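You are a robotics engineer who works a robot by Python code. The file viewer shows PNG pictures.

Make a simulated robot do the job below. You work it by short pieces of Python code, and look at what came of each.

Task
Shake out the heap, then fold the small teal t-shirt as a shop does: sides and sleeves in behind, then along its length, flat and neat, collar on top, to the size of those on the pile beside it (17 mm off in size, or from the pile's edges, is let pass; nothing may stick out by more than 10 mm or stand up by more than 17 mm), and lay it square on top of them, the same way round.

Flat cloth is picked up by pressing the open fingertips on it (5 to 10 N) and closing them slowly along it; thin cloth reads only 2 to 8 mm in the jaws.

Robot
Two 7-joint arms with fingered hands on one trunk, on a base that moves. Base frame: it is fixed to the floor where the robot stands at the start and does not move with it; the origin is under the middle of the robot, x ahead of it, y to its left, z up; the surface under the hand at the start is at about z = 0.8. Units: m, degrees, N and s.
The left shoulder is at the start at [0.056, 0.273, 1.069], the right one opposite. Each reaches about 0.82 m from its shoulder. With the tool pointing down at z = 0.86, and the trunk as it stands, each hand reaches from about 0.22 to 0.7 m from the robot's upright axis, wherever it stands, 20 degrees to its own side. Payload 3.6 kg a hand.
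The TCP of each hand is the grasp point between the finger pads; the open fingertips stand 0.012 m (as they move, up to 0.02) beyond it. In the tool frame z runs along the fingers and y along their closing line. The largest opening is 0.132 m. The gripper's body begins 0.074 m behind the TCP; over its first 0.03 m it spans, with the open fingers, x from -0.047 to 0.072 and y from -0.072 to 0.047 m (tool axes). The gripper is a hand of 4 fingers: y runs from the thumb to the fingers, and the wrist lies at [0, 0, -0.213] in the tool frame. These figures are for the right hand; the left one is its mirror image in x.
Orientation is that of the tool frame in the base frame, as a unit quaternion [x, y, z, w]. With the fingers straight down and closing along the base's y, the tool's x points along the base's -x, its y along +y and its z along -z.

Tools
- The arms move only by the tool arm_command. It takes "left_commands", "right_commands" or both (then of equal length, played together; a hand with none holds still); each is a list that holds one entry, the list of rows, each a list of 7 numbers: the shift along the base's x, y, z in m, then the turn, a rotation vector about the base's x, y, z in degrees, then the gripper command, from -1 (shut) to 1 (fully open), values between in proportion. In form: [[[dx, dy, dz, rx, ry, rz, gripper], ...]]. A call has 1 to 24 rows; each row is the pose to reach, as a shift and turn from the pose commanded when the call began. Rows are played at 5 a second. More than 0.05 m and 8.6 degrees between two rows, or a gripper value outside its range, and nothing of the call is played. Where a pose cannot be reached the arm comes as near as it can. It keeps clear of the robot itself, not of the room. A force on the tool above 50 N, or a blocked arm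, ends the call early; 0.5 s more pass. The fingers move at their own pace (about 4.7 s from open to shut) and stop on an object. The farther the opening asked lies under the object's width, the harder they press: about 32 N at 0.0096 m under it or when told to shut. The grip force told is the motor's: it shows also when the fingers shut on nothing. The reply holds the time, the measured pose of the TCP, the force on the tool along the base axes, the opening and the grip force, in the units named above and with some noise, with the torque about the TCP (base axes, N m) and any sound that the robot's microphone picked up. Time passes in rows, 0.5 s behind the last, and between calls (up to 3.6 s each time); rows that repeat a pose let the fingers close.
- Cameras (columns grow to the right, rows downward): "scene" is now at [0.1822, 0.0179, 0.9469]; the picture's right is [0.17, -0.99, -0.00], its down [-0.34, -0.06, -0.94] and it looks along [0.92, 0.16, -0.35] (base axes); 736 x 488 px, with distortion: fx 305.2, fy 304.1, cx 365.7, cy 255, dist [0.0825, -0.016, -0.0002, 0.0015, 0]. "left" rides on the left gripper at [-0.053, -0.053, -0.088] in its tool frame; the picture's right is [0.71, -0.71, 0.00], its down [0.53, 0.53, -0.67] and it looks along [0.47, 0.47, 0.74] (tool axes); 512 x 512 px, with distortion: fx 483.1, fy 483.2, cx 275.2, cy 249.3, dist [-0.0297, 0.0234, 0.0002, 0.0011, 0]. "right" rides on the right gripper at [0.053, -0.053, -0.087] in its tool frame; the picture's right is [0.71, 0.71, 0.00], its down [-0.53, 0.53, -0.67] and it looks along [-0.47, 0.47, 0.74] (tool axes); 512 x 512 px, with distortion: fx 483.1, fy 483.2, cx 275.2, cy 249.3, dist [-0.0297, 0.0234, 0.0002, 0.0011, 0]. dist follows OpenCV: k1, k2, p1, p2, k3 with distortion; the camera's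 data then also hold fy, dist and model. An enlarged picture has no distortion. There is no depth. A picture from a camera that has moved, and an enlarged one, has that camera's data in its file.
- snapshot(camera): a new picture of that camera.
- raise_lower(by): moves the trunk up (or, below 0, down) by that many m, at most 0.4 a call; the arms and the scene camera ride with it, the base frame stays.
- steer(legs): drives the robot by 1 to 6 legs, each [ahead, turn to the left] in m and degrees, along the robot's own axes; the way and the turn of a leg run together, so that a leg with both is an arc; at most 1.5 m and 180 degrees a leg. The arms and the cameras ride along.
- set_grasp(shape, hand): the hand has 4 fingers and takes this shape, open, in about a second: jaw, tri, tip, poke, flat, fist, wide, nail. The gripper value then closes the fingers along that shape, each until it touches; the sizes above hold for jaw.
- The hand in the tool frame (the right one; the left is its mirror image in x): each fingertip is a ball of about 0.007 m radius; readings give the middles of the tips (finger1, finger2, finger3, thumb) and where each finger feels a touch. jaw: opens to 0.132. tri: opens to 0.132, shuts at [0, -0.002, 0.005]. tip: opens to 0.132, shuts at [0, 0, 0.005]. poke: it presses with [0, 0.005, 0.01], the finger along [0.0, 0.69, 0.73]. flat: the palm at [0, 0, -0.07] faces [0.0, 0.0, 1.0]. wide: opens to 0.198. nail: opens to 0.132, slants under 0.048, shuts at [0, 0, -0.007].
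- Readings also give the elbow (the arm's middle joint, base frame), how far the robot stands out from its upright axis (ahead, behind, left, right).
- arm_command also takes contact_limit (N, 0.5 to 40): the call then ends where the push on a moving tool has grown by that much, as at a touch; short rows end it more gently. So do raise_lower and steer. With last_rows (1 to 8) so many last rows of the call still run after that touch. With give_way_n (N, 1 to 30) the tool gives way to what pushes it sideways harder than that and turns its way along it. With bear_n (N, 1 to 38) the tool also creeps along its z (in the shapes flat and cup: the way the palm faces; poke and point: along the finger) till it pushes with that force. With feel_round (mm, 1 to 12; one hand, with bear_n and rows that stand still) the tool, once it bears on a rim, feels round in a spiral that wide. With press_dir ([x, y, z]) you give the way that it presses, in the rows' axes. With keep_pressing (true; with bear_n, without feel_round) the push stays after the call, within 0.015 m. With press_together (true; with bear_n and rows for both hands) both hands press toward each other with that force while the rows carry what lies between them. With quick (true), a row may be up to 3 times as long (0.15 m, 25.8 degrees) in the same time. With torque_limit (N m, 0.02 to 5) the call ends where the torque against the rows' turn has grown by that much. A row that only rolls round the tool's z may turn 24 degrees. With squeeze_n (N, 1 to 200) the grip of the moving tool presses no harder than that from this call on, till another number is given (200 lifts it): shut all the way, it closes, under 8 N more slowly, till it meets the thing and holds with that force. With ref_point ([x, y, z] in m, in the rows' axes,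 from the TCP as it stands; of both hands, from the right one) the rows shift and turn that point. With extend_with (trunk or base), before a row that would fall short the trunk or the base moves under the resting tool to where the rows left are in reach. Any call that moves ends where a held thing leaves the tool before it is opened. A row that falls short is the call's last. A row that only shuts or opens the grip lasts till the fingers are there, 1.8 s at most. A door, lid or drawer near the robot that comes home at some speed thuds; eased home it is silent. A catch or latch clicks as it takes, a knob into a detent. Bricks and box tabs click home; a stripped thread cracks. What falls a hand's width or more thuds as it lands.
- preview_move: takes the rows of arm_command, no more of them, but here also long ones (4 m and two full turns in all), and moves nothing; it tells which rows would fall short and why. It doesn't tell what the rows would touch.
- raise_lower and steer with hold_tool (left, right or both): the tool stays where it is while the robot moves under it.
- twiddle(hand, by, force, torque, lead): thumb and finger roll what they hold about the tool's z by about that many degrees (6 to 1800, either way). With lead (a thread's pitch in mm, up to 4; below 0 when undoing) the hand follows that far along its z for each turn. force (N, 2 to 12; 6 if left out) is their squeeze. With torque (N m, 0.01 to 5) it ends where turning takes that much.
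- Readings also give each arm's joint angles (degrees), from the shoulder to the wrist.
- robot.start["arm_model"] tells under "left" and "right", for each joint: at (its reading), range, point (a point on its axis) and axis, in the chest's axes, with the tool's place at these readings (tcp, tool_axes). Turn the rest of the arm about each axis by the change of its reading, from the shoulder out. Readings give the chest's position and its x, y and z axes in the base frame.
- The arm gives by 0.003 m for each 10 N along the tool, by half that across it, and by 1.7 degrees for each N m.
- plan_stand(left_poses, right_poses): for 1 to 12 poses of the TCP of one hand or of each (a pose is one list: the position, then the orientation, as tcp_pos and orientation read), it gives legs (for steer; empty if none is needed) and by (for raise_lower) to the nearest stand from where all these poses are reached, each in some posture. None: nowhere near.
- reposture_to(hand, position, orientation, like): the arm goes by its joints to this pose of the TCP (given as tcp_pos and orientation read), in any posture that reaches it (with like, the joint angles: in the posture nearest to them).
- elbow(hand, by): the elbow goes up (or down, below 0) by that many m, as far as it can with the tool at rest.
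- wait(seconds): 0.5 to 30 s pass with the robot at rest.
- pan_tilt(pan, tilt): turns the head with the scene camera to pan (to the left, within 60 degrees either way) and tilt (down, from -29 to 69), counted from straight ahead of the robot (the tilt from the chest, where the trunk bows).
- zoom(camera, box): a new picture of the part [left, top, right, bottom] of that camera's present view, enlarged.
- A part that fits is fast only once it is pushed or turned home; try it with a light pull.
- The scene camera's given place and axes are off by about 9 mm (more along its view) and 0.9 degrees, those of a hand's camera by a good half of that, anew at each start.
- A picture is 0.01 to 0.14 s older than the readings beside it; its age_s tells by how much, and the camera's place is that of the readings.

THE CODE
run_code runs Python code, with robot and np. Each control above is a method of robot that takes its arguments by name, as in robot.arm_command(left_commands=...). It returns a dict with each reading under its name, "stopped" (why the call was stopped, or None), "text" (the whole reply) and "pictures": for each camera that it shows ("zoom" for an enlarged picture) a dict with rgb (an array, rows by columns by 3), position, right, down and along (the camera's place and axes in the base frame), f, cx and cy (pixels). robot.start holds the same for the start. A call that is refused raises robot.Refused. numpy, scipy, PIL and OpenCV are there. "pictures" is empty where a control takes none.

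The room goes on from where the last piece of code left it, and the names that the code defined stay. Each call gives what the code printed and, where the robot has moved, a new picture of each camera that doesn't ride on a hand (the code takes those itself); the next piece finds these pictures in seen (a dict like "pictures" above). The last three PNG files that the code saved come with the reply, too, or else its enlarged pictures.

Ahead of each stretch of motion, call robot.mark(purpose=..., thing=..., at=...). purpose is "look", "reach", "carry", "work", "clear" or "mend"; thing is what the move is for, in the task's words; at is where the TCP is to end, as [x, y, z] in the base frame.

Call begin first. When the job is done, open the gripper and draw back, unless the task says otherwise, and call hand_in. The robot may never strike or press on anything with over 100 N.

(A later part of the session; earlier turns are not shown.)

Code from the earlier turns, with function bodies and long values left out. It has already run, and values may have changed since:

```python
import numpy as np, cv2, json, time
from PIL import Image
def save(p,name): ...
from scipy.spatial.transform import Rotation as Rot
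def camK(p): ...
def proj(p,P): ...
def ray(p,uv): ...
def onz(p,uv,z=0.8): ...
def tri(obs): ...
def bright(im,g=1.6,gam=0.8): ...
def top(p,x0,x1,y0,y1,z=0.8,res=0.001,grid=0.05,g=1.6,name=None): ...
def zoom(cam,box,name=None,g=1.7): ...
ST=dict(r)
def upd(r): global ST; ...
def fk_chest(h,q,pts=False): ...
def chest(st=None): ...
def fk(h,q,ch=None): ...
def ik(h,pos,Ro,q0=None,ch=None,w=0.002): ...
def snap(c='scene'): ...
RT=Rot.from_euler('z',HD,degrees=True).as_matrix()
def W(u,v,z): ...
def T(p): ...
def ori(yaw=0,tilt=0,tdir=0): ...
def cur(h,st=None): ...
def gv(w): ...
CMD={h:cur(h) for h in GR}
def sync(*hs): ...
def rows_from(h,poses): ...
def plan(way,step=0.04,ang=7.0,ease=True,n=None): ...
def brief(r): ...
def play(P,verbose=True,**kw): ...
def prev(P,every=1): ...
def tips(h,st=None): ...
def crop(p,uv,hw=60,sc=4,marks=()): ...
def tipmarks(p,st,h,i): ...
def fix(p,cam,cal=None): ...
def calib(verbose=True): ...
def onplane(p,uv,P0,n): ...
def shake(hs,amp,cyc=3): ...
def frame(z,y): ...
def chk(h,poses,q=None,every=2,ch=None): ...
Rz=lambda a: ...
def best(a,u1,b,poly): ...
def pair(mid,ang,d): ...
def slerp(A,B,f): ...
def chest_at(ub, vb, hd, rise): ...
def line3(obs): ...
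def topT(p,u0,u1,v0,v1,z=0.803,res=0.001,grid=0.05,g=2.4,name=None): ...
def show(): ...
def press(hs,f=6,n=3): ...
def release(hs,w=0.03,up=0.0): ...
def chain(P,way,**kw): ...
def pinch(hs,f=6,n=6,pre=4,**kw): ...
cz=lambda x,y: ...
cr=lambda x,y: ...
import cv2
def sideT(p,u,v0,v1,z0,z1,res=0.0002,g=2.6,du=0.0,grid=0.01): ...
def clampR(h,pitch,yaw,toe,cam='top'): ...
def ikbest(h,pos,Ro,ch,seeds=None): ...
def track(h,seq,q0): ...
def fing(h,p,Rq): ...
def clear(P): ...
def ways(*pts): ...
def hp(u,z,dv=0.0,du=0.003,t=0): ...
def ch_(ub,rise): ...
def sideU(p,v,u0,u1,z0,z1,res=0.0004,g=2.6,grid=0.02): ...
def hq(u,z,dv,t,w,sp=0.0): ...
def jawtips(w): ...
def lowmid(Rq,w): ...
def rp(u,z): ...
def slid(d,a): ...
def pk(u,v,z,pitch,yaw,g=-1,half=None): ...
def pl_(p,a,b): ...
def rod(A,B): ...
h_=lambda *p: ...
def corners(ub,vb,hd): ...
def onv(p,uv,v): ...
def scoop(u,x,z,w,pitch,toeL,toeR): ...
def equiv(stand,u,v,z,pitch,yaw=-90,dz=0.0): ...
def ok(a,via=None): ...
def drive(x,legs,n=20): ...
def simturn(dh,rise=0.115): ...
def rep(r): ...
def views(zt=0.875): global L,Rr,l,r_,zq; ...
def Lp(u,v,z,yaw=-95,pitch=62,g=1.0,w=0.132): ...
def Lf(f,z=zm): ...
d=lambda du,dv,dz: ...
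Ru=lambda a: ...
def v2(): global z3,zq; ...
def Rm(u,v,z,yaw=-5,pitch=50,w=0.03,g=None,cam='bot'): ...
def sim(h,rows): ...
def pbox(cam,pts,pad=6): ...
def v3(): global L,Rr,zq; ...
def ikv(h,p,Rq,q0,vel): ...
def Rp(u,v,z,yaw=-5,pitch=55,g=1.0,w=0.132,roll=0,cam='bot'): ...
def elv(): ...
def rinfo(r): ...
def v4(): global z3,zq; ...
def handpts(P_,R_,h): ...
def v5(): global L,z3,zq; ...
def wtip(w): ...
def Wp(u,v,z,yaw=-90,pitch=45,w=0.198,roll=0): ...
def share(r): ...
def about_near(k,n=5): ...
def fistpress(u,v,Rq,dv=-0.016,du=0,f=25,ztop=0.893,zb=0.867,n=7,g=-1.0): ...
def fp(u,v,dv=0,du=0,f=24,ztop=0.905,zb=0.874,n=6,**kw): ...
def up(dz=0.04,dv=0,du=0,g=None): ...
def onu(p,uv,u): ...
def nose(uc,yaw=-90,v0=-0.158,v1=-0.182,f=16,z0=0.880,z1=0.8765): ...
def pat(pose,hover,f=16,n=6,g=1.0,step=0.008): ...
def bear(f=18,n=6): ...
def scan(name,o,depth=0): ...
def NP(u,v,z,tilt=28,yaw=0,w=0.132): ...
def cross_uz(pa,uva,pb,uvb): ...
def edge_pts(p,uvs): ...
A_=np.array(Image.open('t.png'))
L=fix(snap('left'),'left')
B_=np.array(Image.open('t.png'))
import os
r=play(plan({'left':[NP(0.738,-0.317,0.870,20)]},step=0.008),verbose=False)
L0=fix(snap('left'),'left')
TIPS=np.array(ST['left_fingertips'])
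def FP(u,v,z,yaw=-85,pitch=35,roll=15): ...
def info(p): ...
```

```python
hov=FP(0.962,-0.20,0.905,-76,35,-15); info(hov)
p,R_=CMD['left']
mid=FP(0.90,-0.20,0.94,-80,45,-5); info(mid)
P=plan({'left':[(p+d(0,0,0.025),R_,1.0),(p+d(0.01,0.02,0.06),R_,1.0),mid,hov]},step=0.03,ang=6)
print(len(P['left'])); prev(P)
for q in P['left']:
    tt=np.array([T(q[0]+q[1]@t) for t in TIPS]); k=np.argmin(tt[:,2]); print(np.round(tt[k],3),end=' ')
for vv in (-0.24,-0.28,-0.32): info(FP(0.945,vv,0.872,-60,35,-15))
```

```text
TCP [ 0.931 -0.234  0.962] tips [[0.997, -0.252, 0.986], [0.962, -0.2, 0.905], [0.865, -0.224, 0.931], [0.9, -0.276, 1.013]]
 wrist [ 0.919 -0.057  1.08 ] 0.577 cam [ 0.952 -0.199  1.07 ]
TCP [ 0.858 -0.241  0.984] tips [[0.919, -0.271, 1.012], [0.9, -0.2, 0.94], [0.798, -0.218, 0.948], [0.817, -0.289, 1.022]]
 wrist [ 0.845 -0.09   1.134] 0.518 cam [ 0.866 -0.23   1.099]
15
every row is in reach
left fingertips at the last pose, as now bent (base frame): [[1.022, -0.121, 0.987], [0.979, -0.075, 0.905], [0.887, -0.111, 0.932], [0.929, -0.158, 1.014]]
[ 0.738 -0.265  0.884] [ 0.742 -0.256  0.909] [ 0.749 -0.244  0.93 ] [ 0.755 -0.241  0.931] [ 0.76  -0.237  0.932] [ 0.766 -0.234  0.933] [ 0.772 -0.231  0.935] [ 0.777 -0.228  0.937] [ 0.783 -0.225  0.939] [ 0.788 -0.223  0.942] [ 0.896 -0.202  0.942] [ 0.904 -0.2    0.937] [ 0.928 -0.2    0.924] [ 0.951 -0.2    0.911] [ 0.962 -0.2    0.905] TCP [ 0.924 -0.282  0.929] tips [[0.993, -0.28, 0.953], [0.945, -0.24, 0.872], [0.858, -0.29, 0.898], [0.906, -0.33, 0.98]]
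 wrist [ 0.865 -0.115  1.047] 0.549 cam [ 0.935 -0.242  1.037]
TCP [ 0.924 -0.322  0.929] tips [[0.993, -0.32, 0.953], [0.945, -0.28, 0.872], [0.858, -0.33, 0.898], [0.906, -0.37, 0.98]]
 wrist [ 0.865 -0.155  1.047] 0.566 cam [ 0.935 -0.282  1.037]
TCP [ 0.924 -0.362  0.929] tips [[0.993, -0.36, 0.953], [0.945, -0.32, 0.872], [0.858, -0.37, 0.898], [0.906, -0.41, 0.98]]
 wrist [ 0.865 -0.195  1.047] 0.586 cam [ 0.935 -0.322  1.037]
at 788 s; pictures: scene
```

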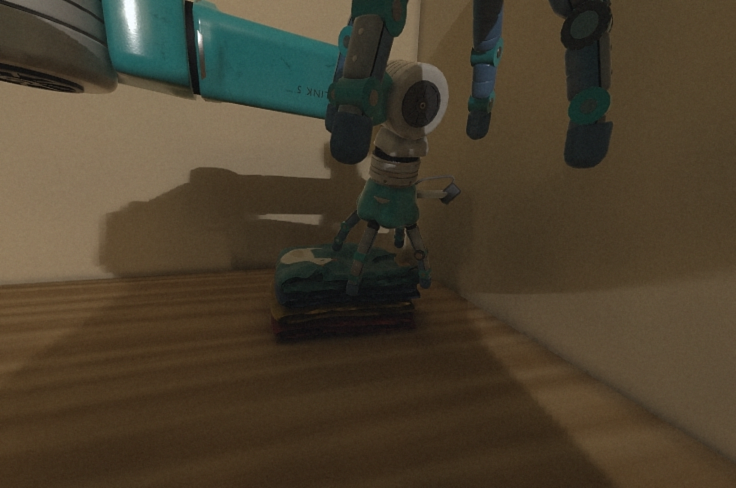

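```python
robot.mark(purpose='work',thing='teal t-shirt: tuck its far edge in flush with the pile',at=[float(x) for x in FP(0.942,-0.20,0.875,-76,35,-15)[0]])
r=play(P)
L=fix(snap('left'),'left'); Image.fromarray(bright(L['rgb'],1.7)).save('b.png'); print(T(L['position']))
topT(L,0.84,0.98,-0.40,-0.15,z=0.875,res=0.00025,grid=0.01,g=1.9,name='c.png')
zq=fix(zoom('scene',[245,215,455,355],'a.png',1.6),'scene')
```

```text
t=791.2 stopped=None
 left T=[ 0.9304 -0.2346  0.962 ] F=[-0.1, -0.3, 0.1] w=0.1319 gf=0.1 q=[71.7, 39.1, -40.5, 45.5, -71.8, 62.0, -83.4] elbowT=[0.68 0.1  1.05]
 right T=[ 0.5454 -0.2617  1.0399] F=[0.1, 0.4, -0.5] w=0.1319 gf=0.0 q=[153.1, 29.3, -117.9, 107.9, 138.3, -47.1, 15.5] elbowT=[ 0.3  -0.42  1.39]
 > left joints allow a turn about the tool's z of: [90.0, -260.0]
 chest [ 0.219 -0.125  1.095]
[ 0.95214742 -0.20113826  1.06734865]
at 791 s; pictures: scene, b.png, c.png, a.png
```

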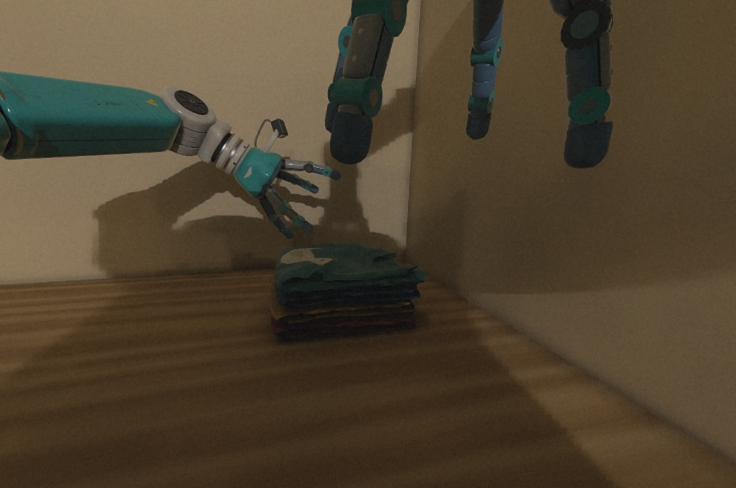

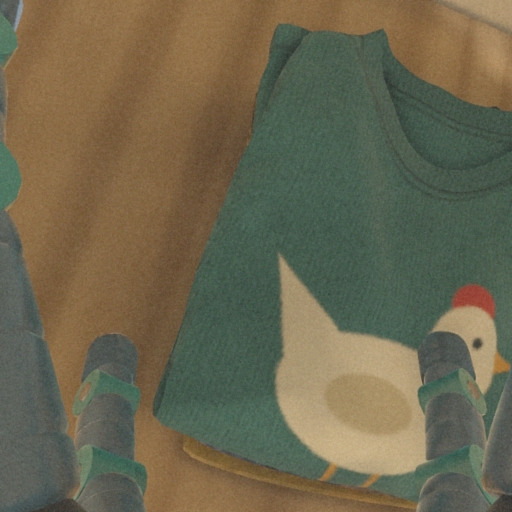

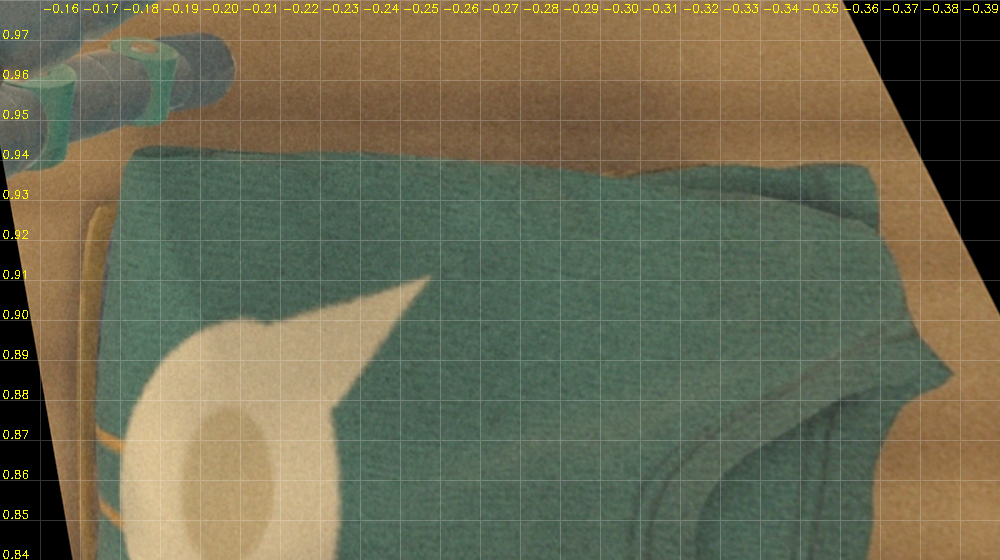

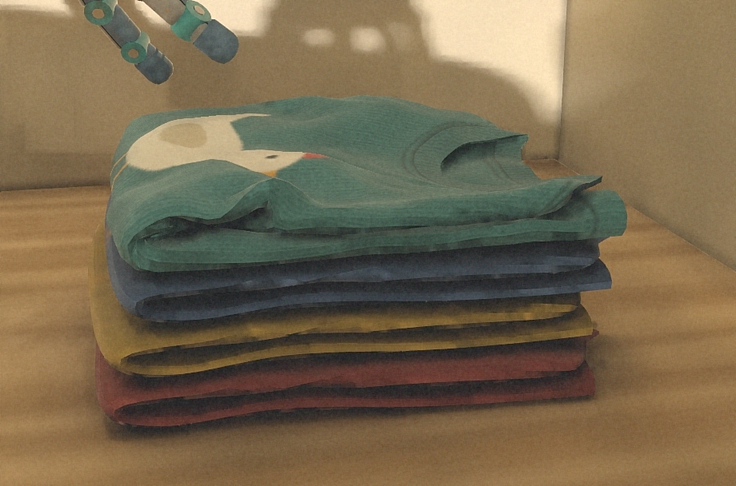

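```python
def lean(p):
    t=TIPS[1]; b=np.array([0,0.03,-0.07]); v=T(p[1]@(b-t)); return round(np.degrees(np.arctan2(-v[0],v[2])),1),round(np.degrees(np.arctan2(v[1],v[2])),1)
for yaw,pitch,roll in [(-76,35,-15),(-80,30,-35),(-82,25,-40),(-85,20,-42),(-76,30,-45)]:
    for vv in (-0.19,-0.27):
        p=FP(0.955,vv,0.873,yaw,pitch,roll); print(yaw,pitch,roll,vv,'lean',lean(p)); info(p)
```

```text
-76 35 -15 -0.19 lean (np.float64(17.0), np.float64(28.3))
TCP [ 0.924 -0.224  0.93 ] tips [[0.99, -0.242, 0.954], [0.955, -0.19, 0.873], [0.858, -0.214, 0.899], [0.893, -0.266, 0.981]]
 wrist [ 0.912 -0.047  1.048] 0.57 cam [ 0.945 -0.189  1.038]
-76 35 -15 -0.27 lean (np.float64(17.0), np.float64(28.3))
TCP [ 0.924 -0.304  0.93 ] tips [[0.99, -0.322, 0.954], [0.955, -0.27, 0.873], [0.858, -0.294, 0.899], [0.893, -0.346, 0.981]]
 wrist [ 0.912 -0.127  1.048] 0.597 cam [ 0.945 -0.269  1.038]
-80 30 -35 -0.19 lean (np.float64(-2.1), np.float64(36.0))
TCP [ 0.943 -0.214  0.941] tips [[1.014, -0.232, 0.946], [0.955, -0.19, 0.873], [0.871, -0.205, 0.932], [0.93, -0.247, 1.006]]
 wrist [ 0.972 -0.022  1.029] 0.623 cam [ 0.998 -0.165  1.031]
-80 30 -35 -0.27 lean (np.float64(-2.1), np.float64(36.0))
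TCP [ 0.943 -0.294  0.941] tips [[1.014, -0.312, 0.946], [0.955, -0.27, 0.873], [0.871, -0.285, 0.932], [0.93, -0.327, 1.006]]
 wrist [ 0.972 -0.102  1.029] 0.645 cam [ 0.998 -0.245  1.031]
-82 25 -40 -0.19 lean (np.float64(-5.8), np.float64(40.9))
TCP [ 0.949 -0.208  0.944] tips [[1.02, -0.225, 0.944], [0.955, -0.19, 0.873], [0.876, -0.201, 0.939], [0.941, -0.236, 1.012]]
 wrist [ 0.979 -0.009  1.013] 0.63 cam [ 1.009 -0.151  1.024]
-82 25 -40 -0.27 lean (np.float64(-5.8), np.float64(40.9))
TCP [ 0.949 -0.288  0.944] tips [[1.02, -0.305, 0.944], [0.955, -0.27, 0.873], [0.876, -0.281, 0.939], [0.941, -0.316, 1.012]]
 wrist [ 0.979 -0.089  1.013] 0.65 cam [ 1.009 -0.231  1.024]
-85 20 -42 -0.19 lean (np.float64(-7.5), np.float64(45.0))
TCP [ 0.951 -0.204  0.945] tips [[1.022, -0.22, 0.945], [0.955, -0.19, 0.873], [0.878, -0.197, 0.942], [0.945, -0.226, 1.015]]
 wrist [0.982 0.    0.999] 0.633 cam [ 1.013 -0.141  1.02 ]
-85 20 -42 -0.27 lean (np.float64(-7.5), np.float64(45.0))
TCP [ 0.951 -0.284  0.945] tips [[1.022, -0.3, 0.945], [0.955, -0.27, 0.873], [0.878, -0.277, 0.942], [0.945, -0.306, 1.015]]
 wrist [ 0.982 -0.08   0.999] 0.652 cam [ 1.013 -0.221  1.02 ]
-76 30 -45 -0.19 lean (np.float64(-9.0), np.float64(38.8))
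TCP [ 0.957 -0.212  0.943] tips [[1.028, -0.225, 0.936], [0.955, -0.19, 0.873], [0.883, -0.208, 0.946], [0.957, -0.242, 1.01]]
 wrist [ 0.985 -0.015  1.018] 0.636 cam [ 1.022 -0.156  1.02 ]
-76 30 -45 -0.27 lean (np.float64(-9.0), np.float64(38.8))
TCP [ 0.957 -0.292  0.943] tips [[1.028, -0.305, 0.936], [0.955, -0.27, 0.873], [0.883, -0.288, 0.946], [0.957, -0.322, 1.01]]
 wrist [ 0.985 -0.095  1.018] 0.657 cam [ 1.022 -0.236  1.02 ]
at 791 s; pictures: none, as the robot has not moved
```

```python
o=(-76,35,-15)
r=play(plan({'left':[FP(0.958,-0.197,0.880,*o),FP(0.953,-0.197,0.873,*o)]},step=0.01),verbose=False)
r=play(plan({'left':[FP(0.938,-0.197,0.873,*o)]},step=0.005),verbose=False,contact_limit=3); share(r); print(r['stopped'])
L=fix(snap('left'),'left'); Image.fromarray(bright(L['rgb'],1.7)).save('b.png'); print(T(L['position']))
topT(L,0.84,0.98,-0.40,-0.15,z=0.875,res=0.00025,grid=0.01,g=1.9,name='c.png')
zq=fix(zoom('scene',[245,215,455,355],'a.png',1.6),'scene')
```

```text
F [0.2 0.2 0. ] M [-0.02 -0.03 -0.02] centre of push u 1.065 tips [ 0.9383 -0.1972  0.8731] [ 0.8409 -0.2217  0.8993] []
None
[ 0.92841416 -0.19835293  1.03574681]
at 794 s; pictures: scene, b.png, c.png, a.png
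```

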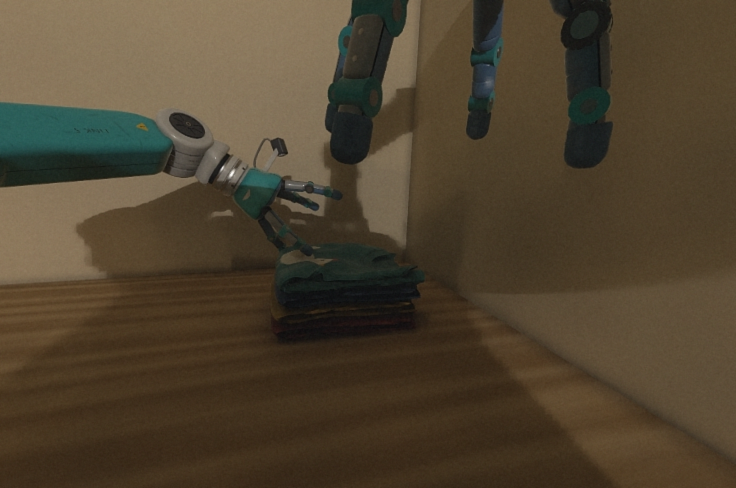

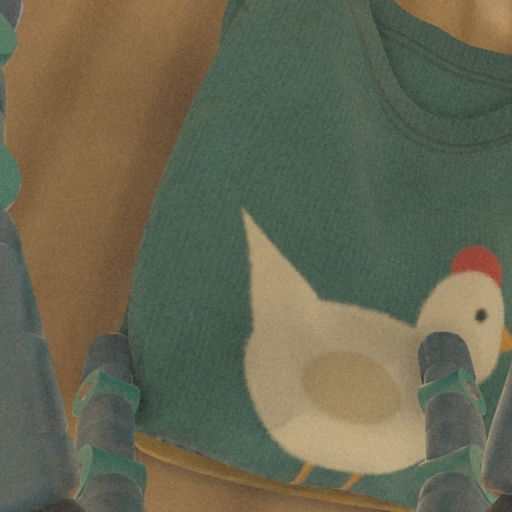

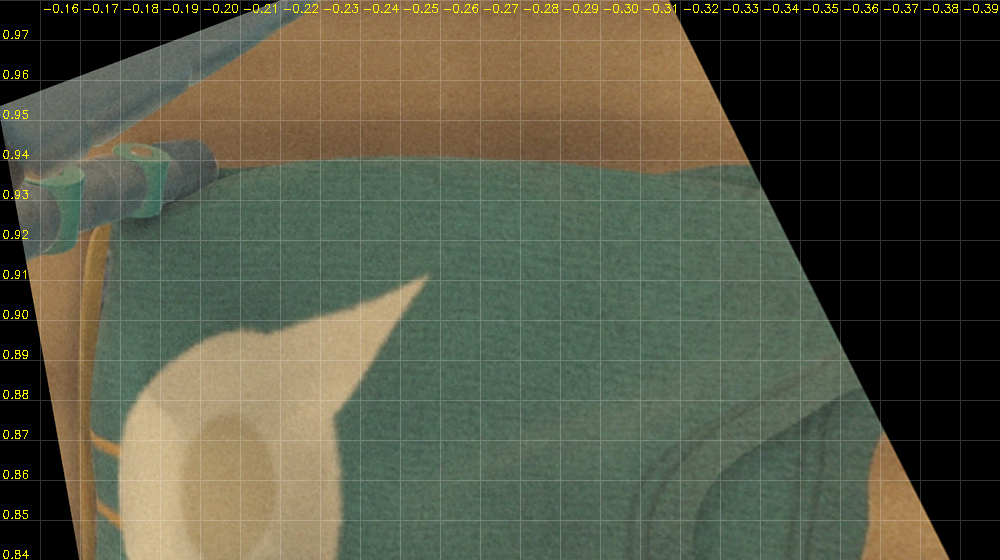

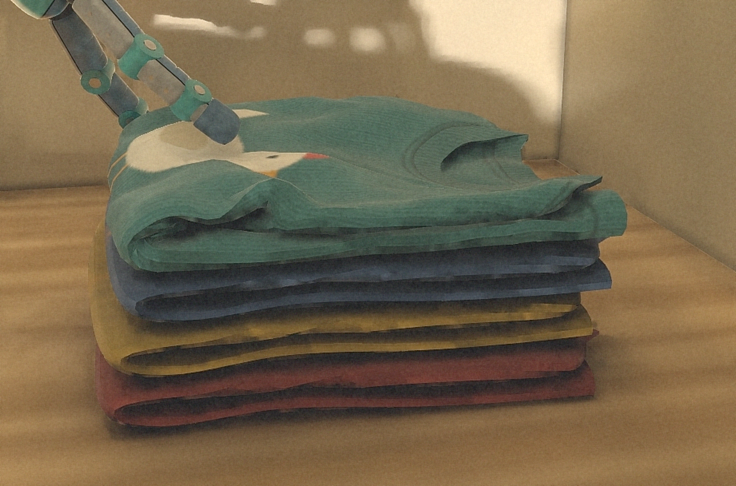

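```python
r=play(plan({'left':[FP(0.953,-0.200,0.872,*o),FP(0.953,-0.226,0.869,*o)]},step=0.01),verbose=False)
L0=fix(snap('left'),'left')
topT(L0,0.89,0.97,-0.40,-0.15,z=0.875,res=0.00025,grid=0.01,g=1.9,name='t.png'); A_=np.array(Image.open('t.png'))
r=play(plan({'left':[FP(0.937,-0.228,0.869,*o)]},step=0.005),verbose=False,contact_limit=2.5); share(r); print(r['stopped'])
L=fix(snap('left'),'left')
topT(L,0.89,0.97,-0.40,-0.15,z=0.875,res=0.00025,grid=0.01,g=1.9,name='t.png'); B_=np.array(Image.open('t.png')); os.remove('t.png')
Image.fromarray(np.vstack([A_,B_])).save('c.png')
zq=fix(zoom('scene',[245,215,455,355],'a.png',1.6),'scene')
```

```text
F [0.3 0.3 0.4] M [ 0.01 -0.02 -0.03] centre of push u 0.916 tips [ 0.9375 -0.2282  0.869 ] [ 0.8401 -0.2526  0.8954] []
None
at 797 s; pictures: scene, c.png, a.png
```

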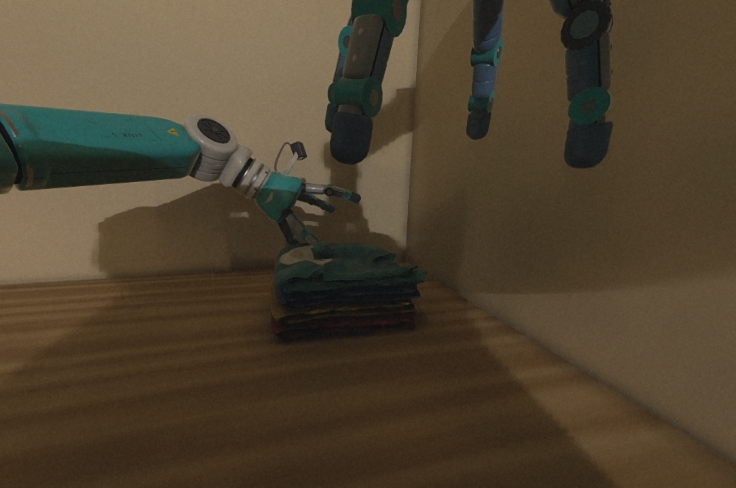

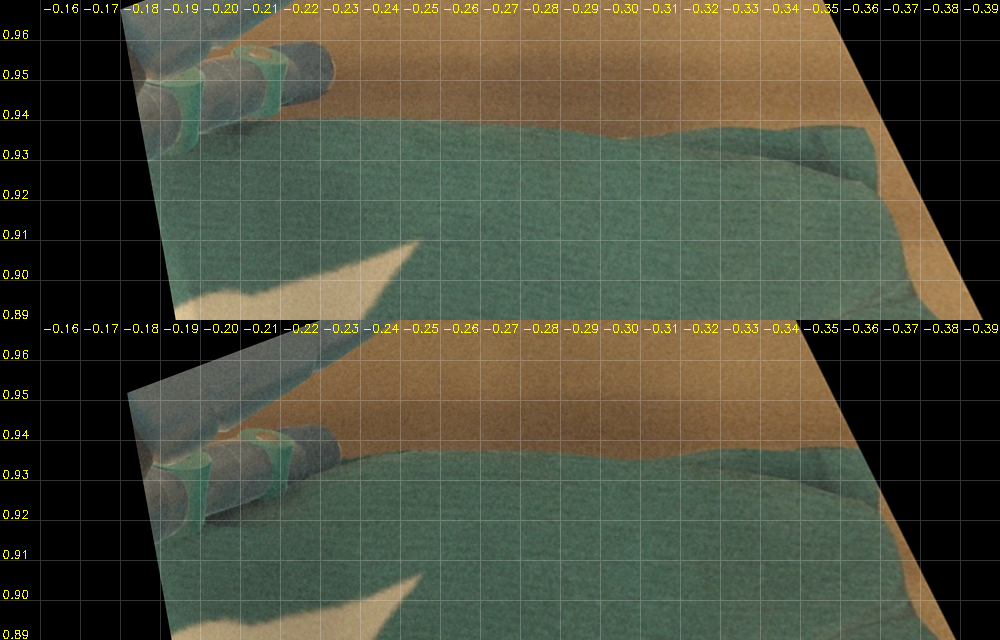

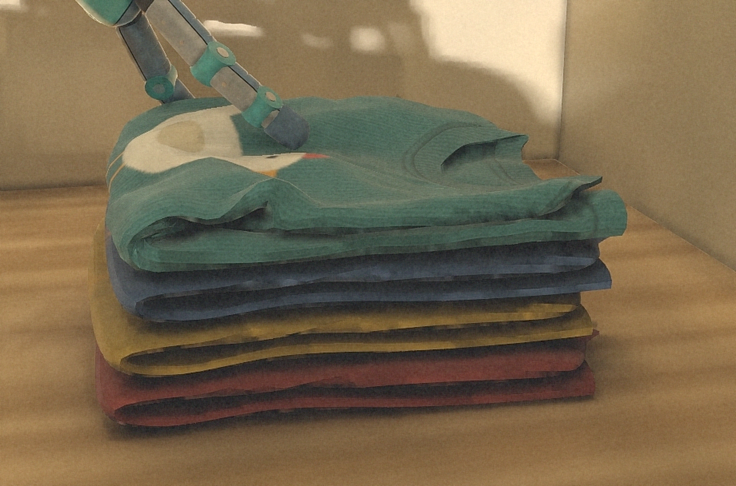

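```python
r=play(plan({'left':[FP(0.953,-0.231,0.870,*o),FP(0.953,-0.258,0.870,*o)]},step=0.01),verbose=False)
L0=fix(snap('left'),'left')
topT(L0,0.86,0.97,-0.40,-0.15,z=0.875,res=0.00025,grid=0.01,g=1.9,name='c.png')
zq=fix(zoom('scene',[245,215,455,355],'a.png',1.6),'scene')
z3=fix(zoom('right',[150,130,450,330],'b.png',1.7),'right')
```

```text
at 798 s; pictures: scene, c.png, a.png, b.png
```

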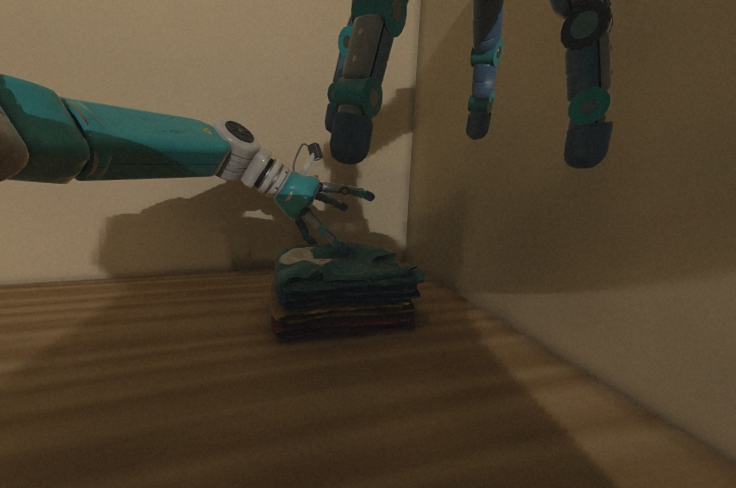

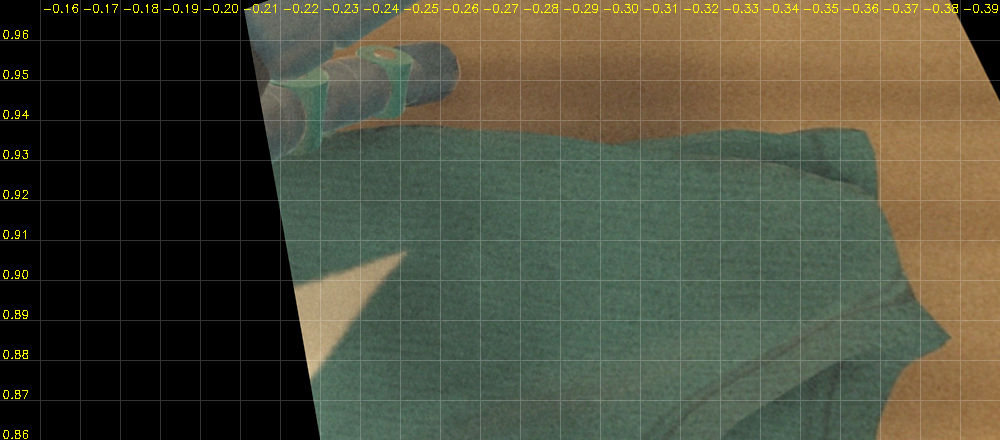

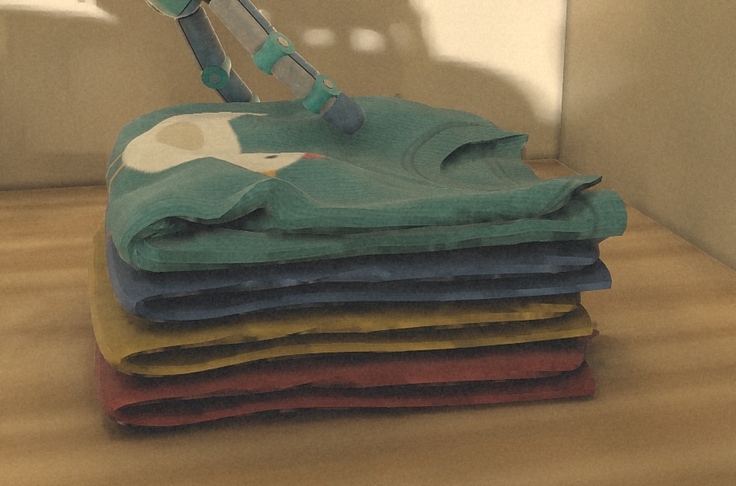

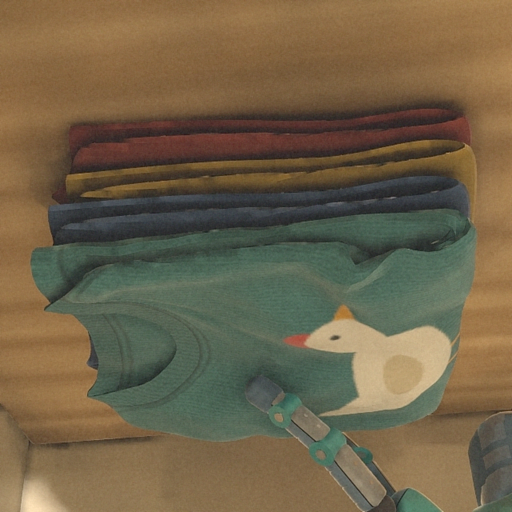

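```python
Rv=clampR('left',44,-90,0,'top')
view=(W(0.846,-0.262,1.035),Rv,1.0); info(view)
robot.mark(purpose='clear',thing='teal t-shirt',at=[float(x) for x in view[0]])
P=plan({'left':[FP(0.956,-0.256,0.90,*o),view]},step=0.025,ang=5); prev(P)
r=play(P)
LA=fix(snap('left'),'left'); Image.fromarray(bright(LA['rgb'],1.7)).save('b.png'); print(T(LA['position']))
topT(LA,0.725,0.965,-0.41,-0.15,z=0.875,res=0.0003,grid=0.01,g=1.9,name='c.png')
zq=fix(zoom('scene',[265,230,435,345],'a.png',1.8),'scene')
```

```text
TCP [ 0.846 -0.262  1.035] tips [[0.898, -0.301, 1.068], [0.898, -0.23, 0.995], [0.794, -0.23, 0.994], [0.794, -0.301, 1.069]]
 wrist [ 0.846 -0.109  1.183] 0.531 cam [ 0.846 -0.251  1.15 ]
every row is in reach
left fingertips at the last pose, as now bent (base frame): [[0.929, -0.183, 1.069], [0.92, -0.112, 0.995], [0.817, -0.126, 0.995], [0.827, -0.196, 1.069]]
t=800.2 stopped=None
 left T=[ 0.8458 -0.2616  1.0352] F=[-0.2, -0.1, 0.5] w=0.1319 gf=0.0 q=[79.0, 45.7, -47.1, 68.7, -78.7, 67.5, -75.7] elbowT=[0.68 0.12 1.1 ]
 right T=[ 0.5454 -0.2617  1.0399] F=[0.2, 0.6, -0.3] w=0.1319 gf=0.2 q=[153.1, 29.3, -117.9, 107.9, 138.3, -47.1, 15.5] elbowT=[ 0.3  -0.42  1.39]
 > left joints allow a turn about the tool's z of: [90.0, -250.0]
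 chest [ 0.219 -0.125  1.094]
[ 0.84584374 -0.25150598  1.14756539]
at 800 s; pictures: scene, b.png, c.png, a.png
```

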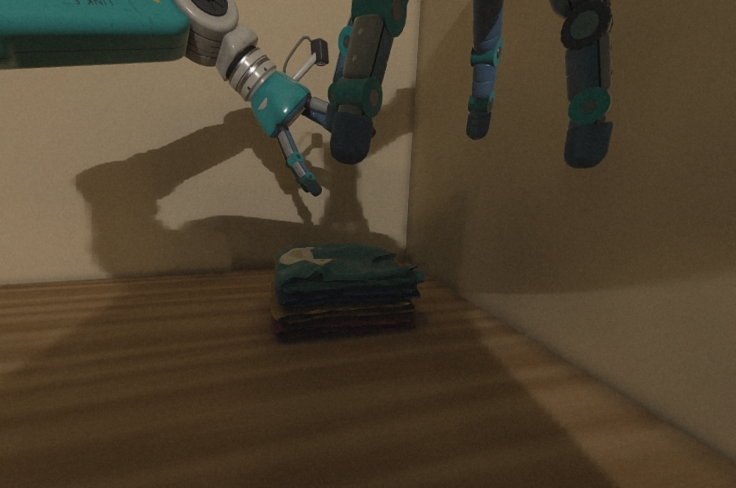

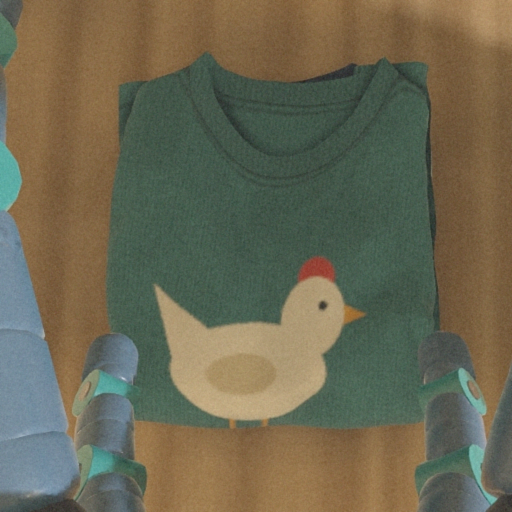

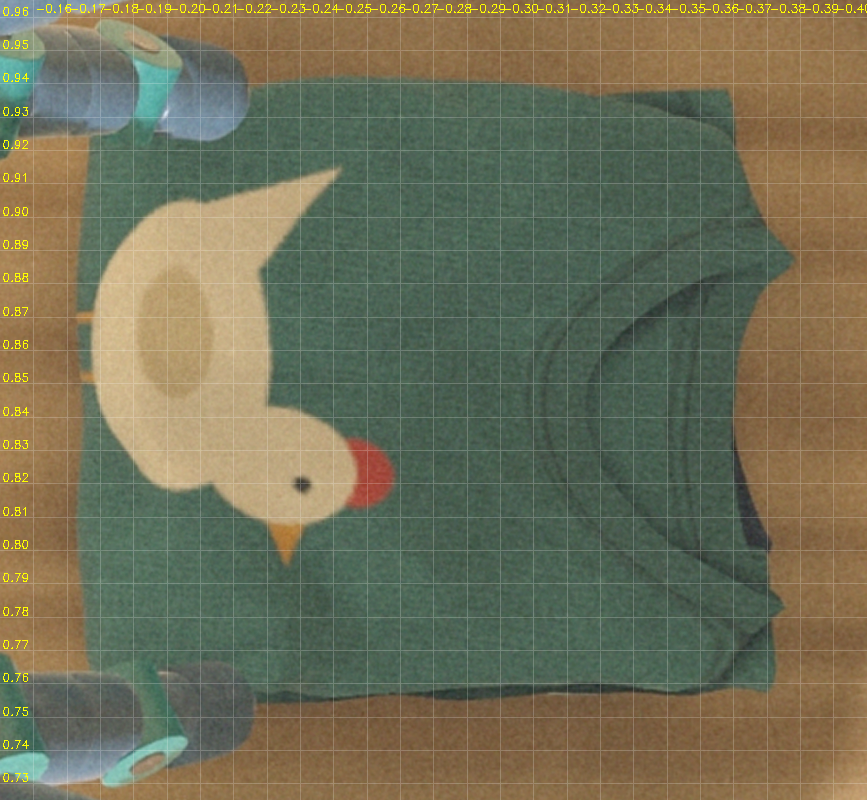

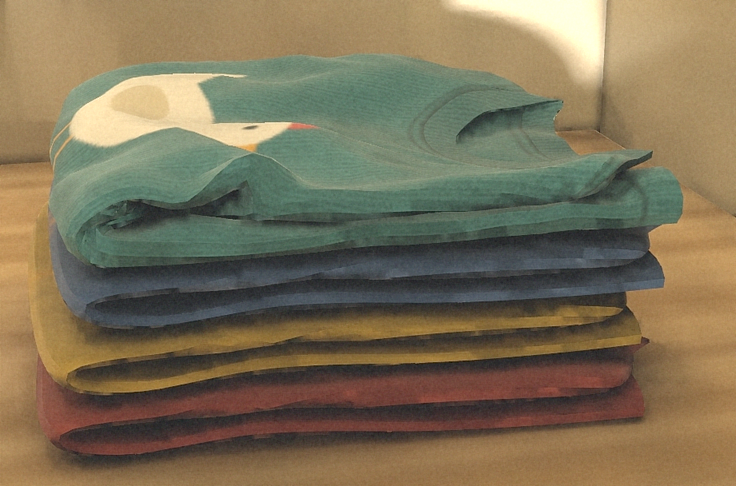

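```python
def tiles(boxes): return [fix(zoom('left',b),'left') for b in boxes]
bx=[[90,40,280,230],[260,40,450,230],[90,220,280,440],[260,220,450,440]]
TA=tiles(bx); TA2=tiles(bx)
Rv2=clampR('left',30,-90,0,'top')
view2=(W(0.846,-0.205,1.06),Rv2,1.0); info(view2)
robot.mark(purpose='clear',thing='teal t-shirt',at=[float(x) for x in view2[0]])
r=play(plan({'left':[view2]},step=0.025,ang=5))
LB=fix(snap('left'),'left'); Image.fromarray(bright(LB['rgb'],1.7)).save('b.png'); print(T(LB['position']))
topT(LB,0.725,0.965,-0.41,-0.15,z=0.875,res=0.0003,grid=0.01,g=1.9,name='c.png')
Image.fromarray(bright(TA[3]['rgb'],1.8)).save('a.png')
```

```text
TCP [ 0.846 -0.205  1.06 ] tips [[0.898, -0.235, 1.102], [0.898, -0.183, 1.013], [0.794, -0.183, 1.012], [0.794, -0.235, 1.102]]
 wrist [ 0.846 -0.021  1.166] 0.498 cam [ 0.846 -0.166  1.169]
t=801.5 stopped=None
 left T=[ 0.8459 -0.2048  1.0608] F=[-0.1, -0.2, 0.1] w=0.1319 gf=0.1 q=[66.8, 55.0, -36.2, 79.5, -70.0, 60.7, -81.8] elbowT=[0.67 0.19 1.07]
 right T=[ 0.5453 -0.2618  1.0399] F=[-0.1, 0.2, -0.2] w=0.1319 gf=0.1 q=[153.1, 29.3, -117.9, 107.9, 138.3, -47.1, 15.5] elbowT=[ 0.3  -0.42  1.39]
 > left joints allow a turn about the tool's z of: [90.0, -320.0]
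 chest [ 0.219 -0.125  1.094]
[ 0.84597303 -0.16792072  1.16718066]
at 801 s; pictures: scene, b.png, c.png, a.png
```

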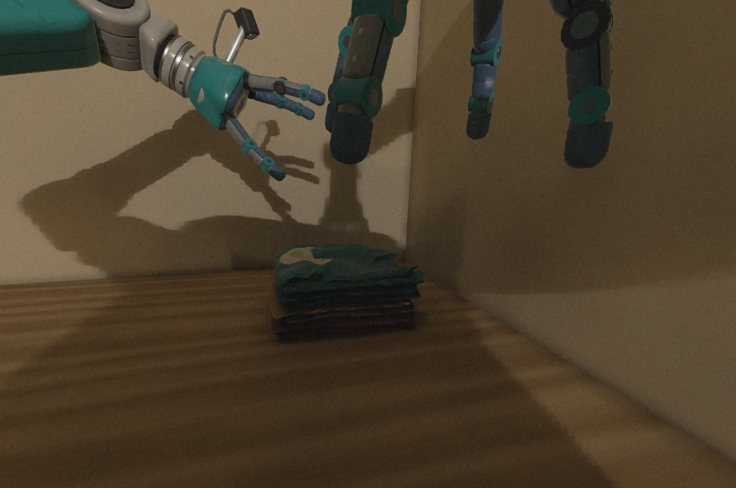

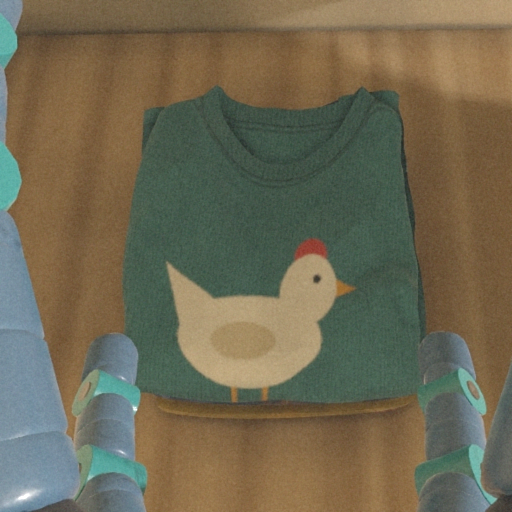

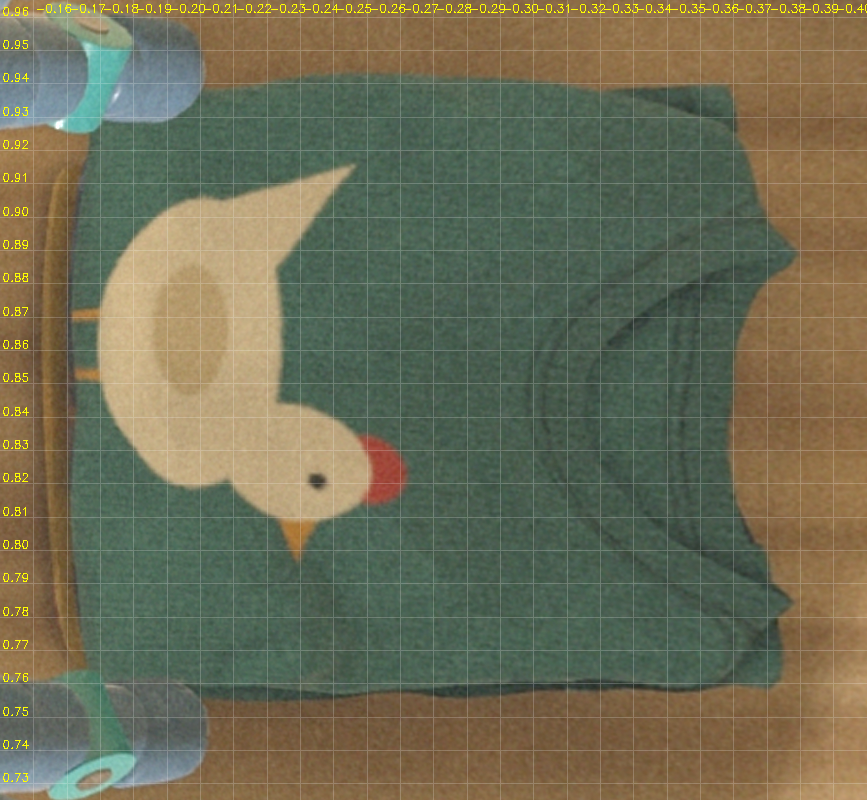

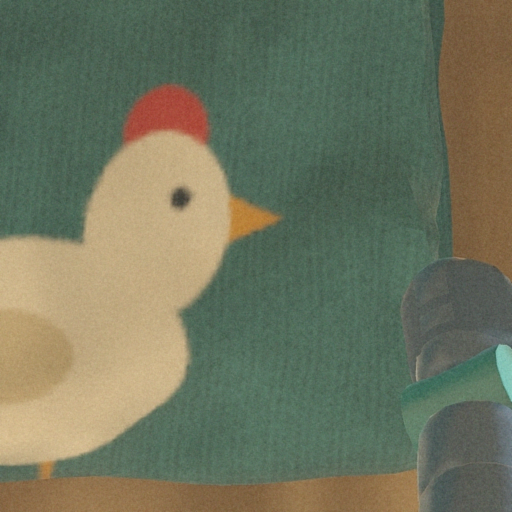

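```python
bx2=[[110,75,280,245],[255,75,425,245],[110,235,280,415],[255,235,435,415]]
TB=tiles(bx2); TB2=tiles(bx2)
def avg(a,b):
    out=[]
    for p,q in zip(a,b):
        z=dict(p); z['g']=(p['rgb'].astype(np.float32).mean(2)+q['rgb'].astype(np.float32).mean(2))/2; out.append(z)
    return out
SA,SB=avg(TA,TA2),avg(TB,TB2)
res=0.0003
us=np.arange(0.955,0.74,-res); vs=np.arange(-0.16,-0.39,-res)
Vv,Uu=np.meshgrid(vs,us)
def rect(S,z,du=0):
    Pp=np.stack([Uu+du,Vv,np.full_like(Uu,z)],-1)@RT.T
    acc=np.zeros(Uu.shape,np.float32); w=np.zeros(Uu.shape,np.float32)
    for p in S:
        uv=proj(p,Pp).astype(np.float32); H,Wd=p['g'].shape
        if 'hp' not in p:
            g=np.log(p['g']+8); p['hp']=cv2.GaussianBlur(g,(0,0),1.0)-cv2.GaussianBlur(g,(0,0),6)
        m=((uv[...,0]>3)&(uv[...,0]<Wd-4)&(uv[...,1]>3)&(uv[...,1]<H-4)).astype(np.float32)
        acc+=cv2.remap(p['hp'],uv[...,0],uv[...,1],cv2.INTER_LINEAR)*m; w+=m
    return np.clip(acc/np.maximum(w,1),-0.04,0.04)
def ncc(a,b,s=12):
    G=lambda x:cv2.GaussianBlur(x,(0,0),s)
    return G(a*b)/np.sqrt(G(a*a)*G(b*b)+1e-12)
zs=np.arange(0.855,0.91,0.0007)
RA=[rect(SA,z) for z in zs]
best=None
for du in (0.0004,0.0007,0.001,0.0013):
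    C=np.array([ncc(a,rect(SB,z,du)) for a,z in zip(RA,zs)])
    sc=C.max(0)[100:600,100:650].mean(); print(du,sc)
    if best is None or sc>best[0]: best=(sc,du,C)
C=best[2]; Hm=zs[C.argmax(0)]; Q=C.max(0)
im=cv2.applyColorMap(np.clip((Hm-0.865)/0.04*255,0,255).astype(np.uint8),cv2.COLORMAP_JET)[...,::-1].copy(); im[Q<0.25]=0
for u in np.arange(0.76,0.945,0.02):
    for v in np.arange(-0.18,-0.38,-0.02):
        i=int((0.955-u)/res); j=int((-0.16-v)/res)
        if Q[i,j]>0.25: cv2.putText(im,'%d'%round(Hm[i,j]*1000-800),(j-8,i+4),0,0.45,(0,0,0),1)
Image.fromarray(im).save('c.png')
```

```text
0.0004 0.46145552
0.0007 0.6041367
0.001 0.67642665
0.0013 0.57551616
at 801 s; pictures: c.png
```

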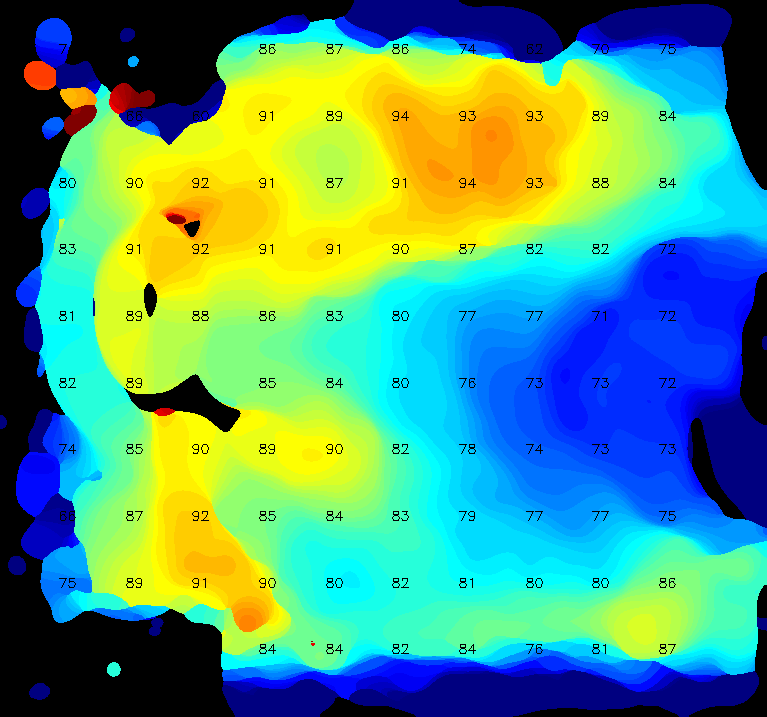

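```python
m=(Q>0.4)&(Uu>0.765)&(Uu<0.93)&(Vv<-0.18)&(Vv>-0.365)&(Hm>0.866)&(Hm<0.9)
print('top heights pct',np.round(np.percentile(Hm[m],[5,50,95,99.8]),4))
end=(W(0.835,-0.075,1.07),clampR('left',12,-90,0,'top'),1.0); info(end)
robot.mark(purpose='clear',thing='teal t-shirt',at=[float(x) for x in end[0]])
P=plan({'left':[end]},step=0.03,ang=5); prev(P)
r=play(P)
LC=fix(snap('left'),'left'); Image.fromarray(bright(LC['rgb'],1.7)).save('b.png'); print(T(LC['position']))
topT(LC,0.725,0.965,-0.41,-0.15,z=0.875,res=0.0003,grid=0.01,g=1.9,name='c.png')
zq=fix(zoom('scene',[245,215,455,355],'a.png',1.7),'scene')
```

```text
top heights pct [0.8718 0.8851 0.8928 0.8942]
TCP [ 0.835 -0.075  1.07 ] tips [[0.887, -0.091, 1.119], [0.887, -0.069, 1.019], [0.783, -0.069, 1.018], [0.783, -0.09, 1.119]]
 wrist [0.835 0.133 1.114] 0.467 cam [ 0.835 -0.005  1.162]
every row is in reach
left fingertips at the last pose, as now bent (base frame): [[0.891, 0.025, 1.12], [0.888, 0.046, 1.019], [0.786, 0.032, 1.019], [0.789, 0.011, 1.12]]
t=803.1 stopped=None
 left T=[ 0.8349 -0.0745  1.0706] F=[0.3, 0.1, 0.3] w=0.1319 gf=0.0 q=[39.4, 64.9, -12.6, 88.6, -49.8, 58.6, -99.6] elbowT=[0.61 0.29 1.02]
 right T=[ 0.5452 -0.2616  1.04  ] F=[-0.1, 0.4, -0.3] w=0.1319 gf=0.0 q=[153.1, 29.3, -117.9, 107.9, 138.3, -47.1, 15.5] elbowT=[ 0.3  -0.42  1.39]
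 > left joints allow a turn about the tool's z of: [80.0, -320.0]
 chest [ 0.219 -0.125  1.095]
[ 0.83505397 -0.00640093  1.16062088]
at 803 s; pictures: scene, b.png, c.png, a.png
```

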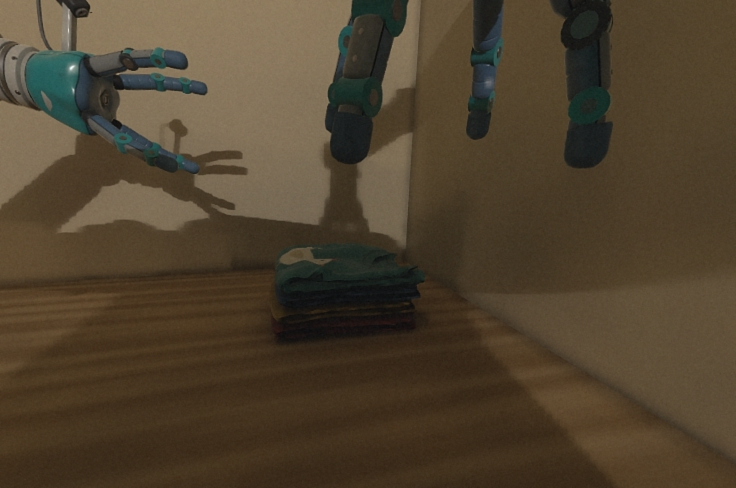

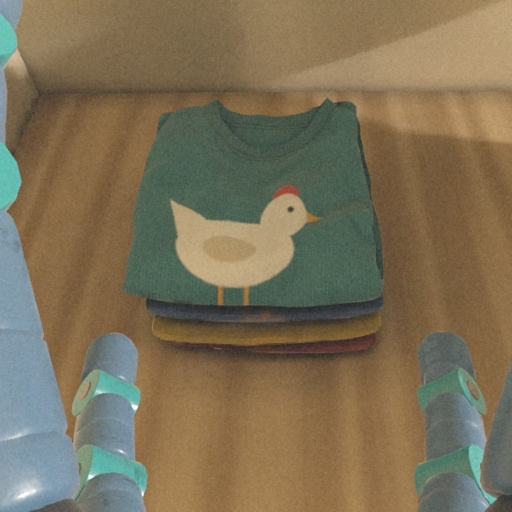

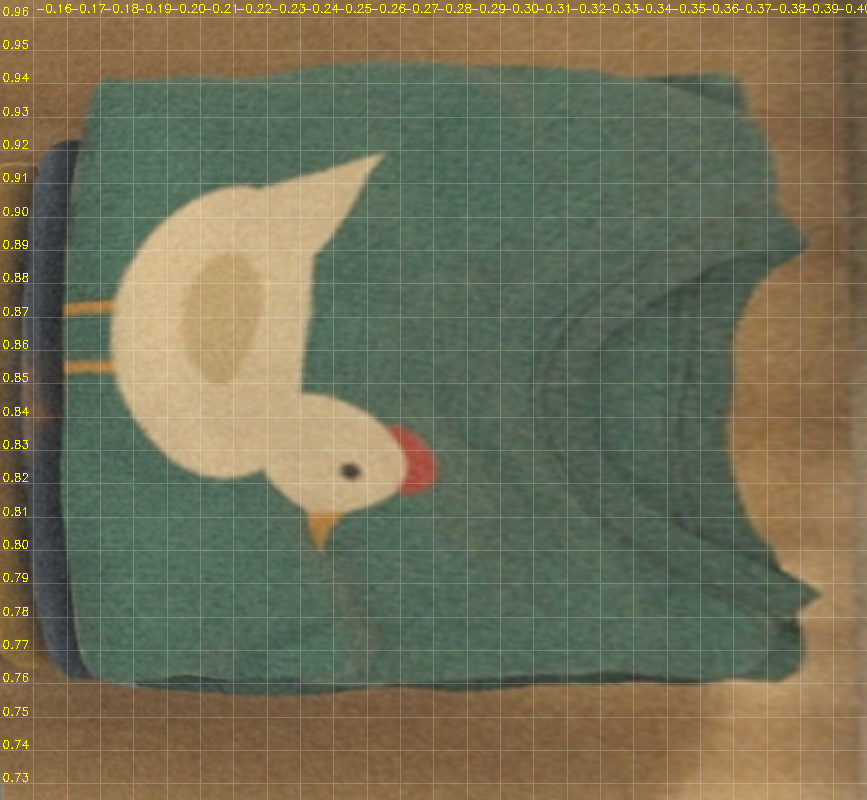

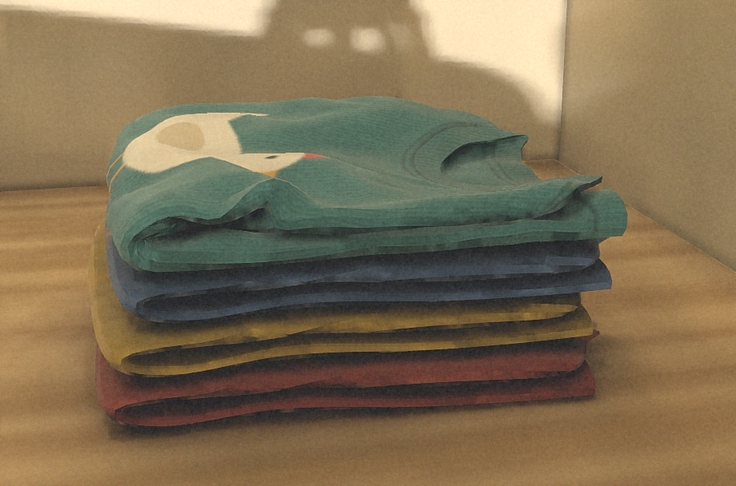

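```python
Z1=fix(zoom('left',[105,245,225,365],'a.png',2.0),'left')
Z2=fix(zoom('left',[295,245,415,365],'b.png',2.0),'left')
Z3=fix(zoom('left',[110,80,400,370],'c.png',2.0),'left')
print(Z1['rgb'].shape)
```

```text
(512, 512, 3)
at 803 s; pictures: a.png, b.png, c.png
```

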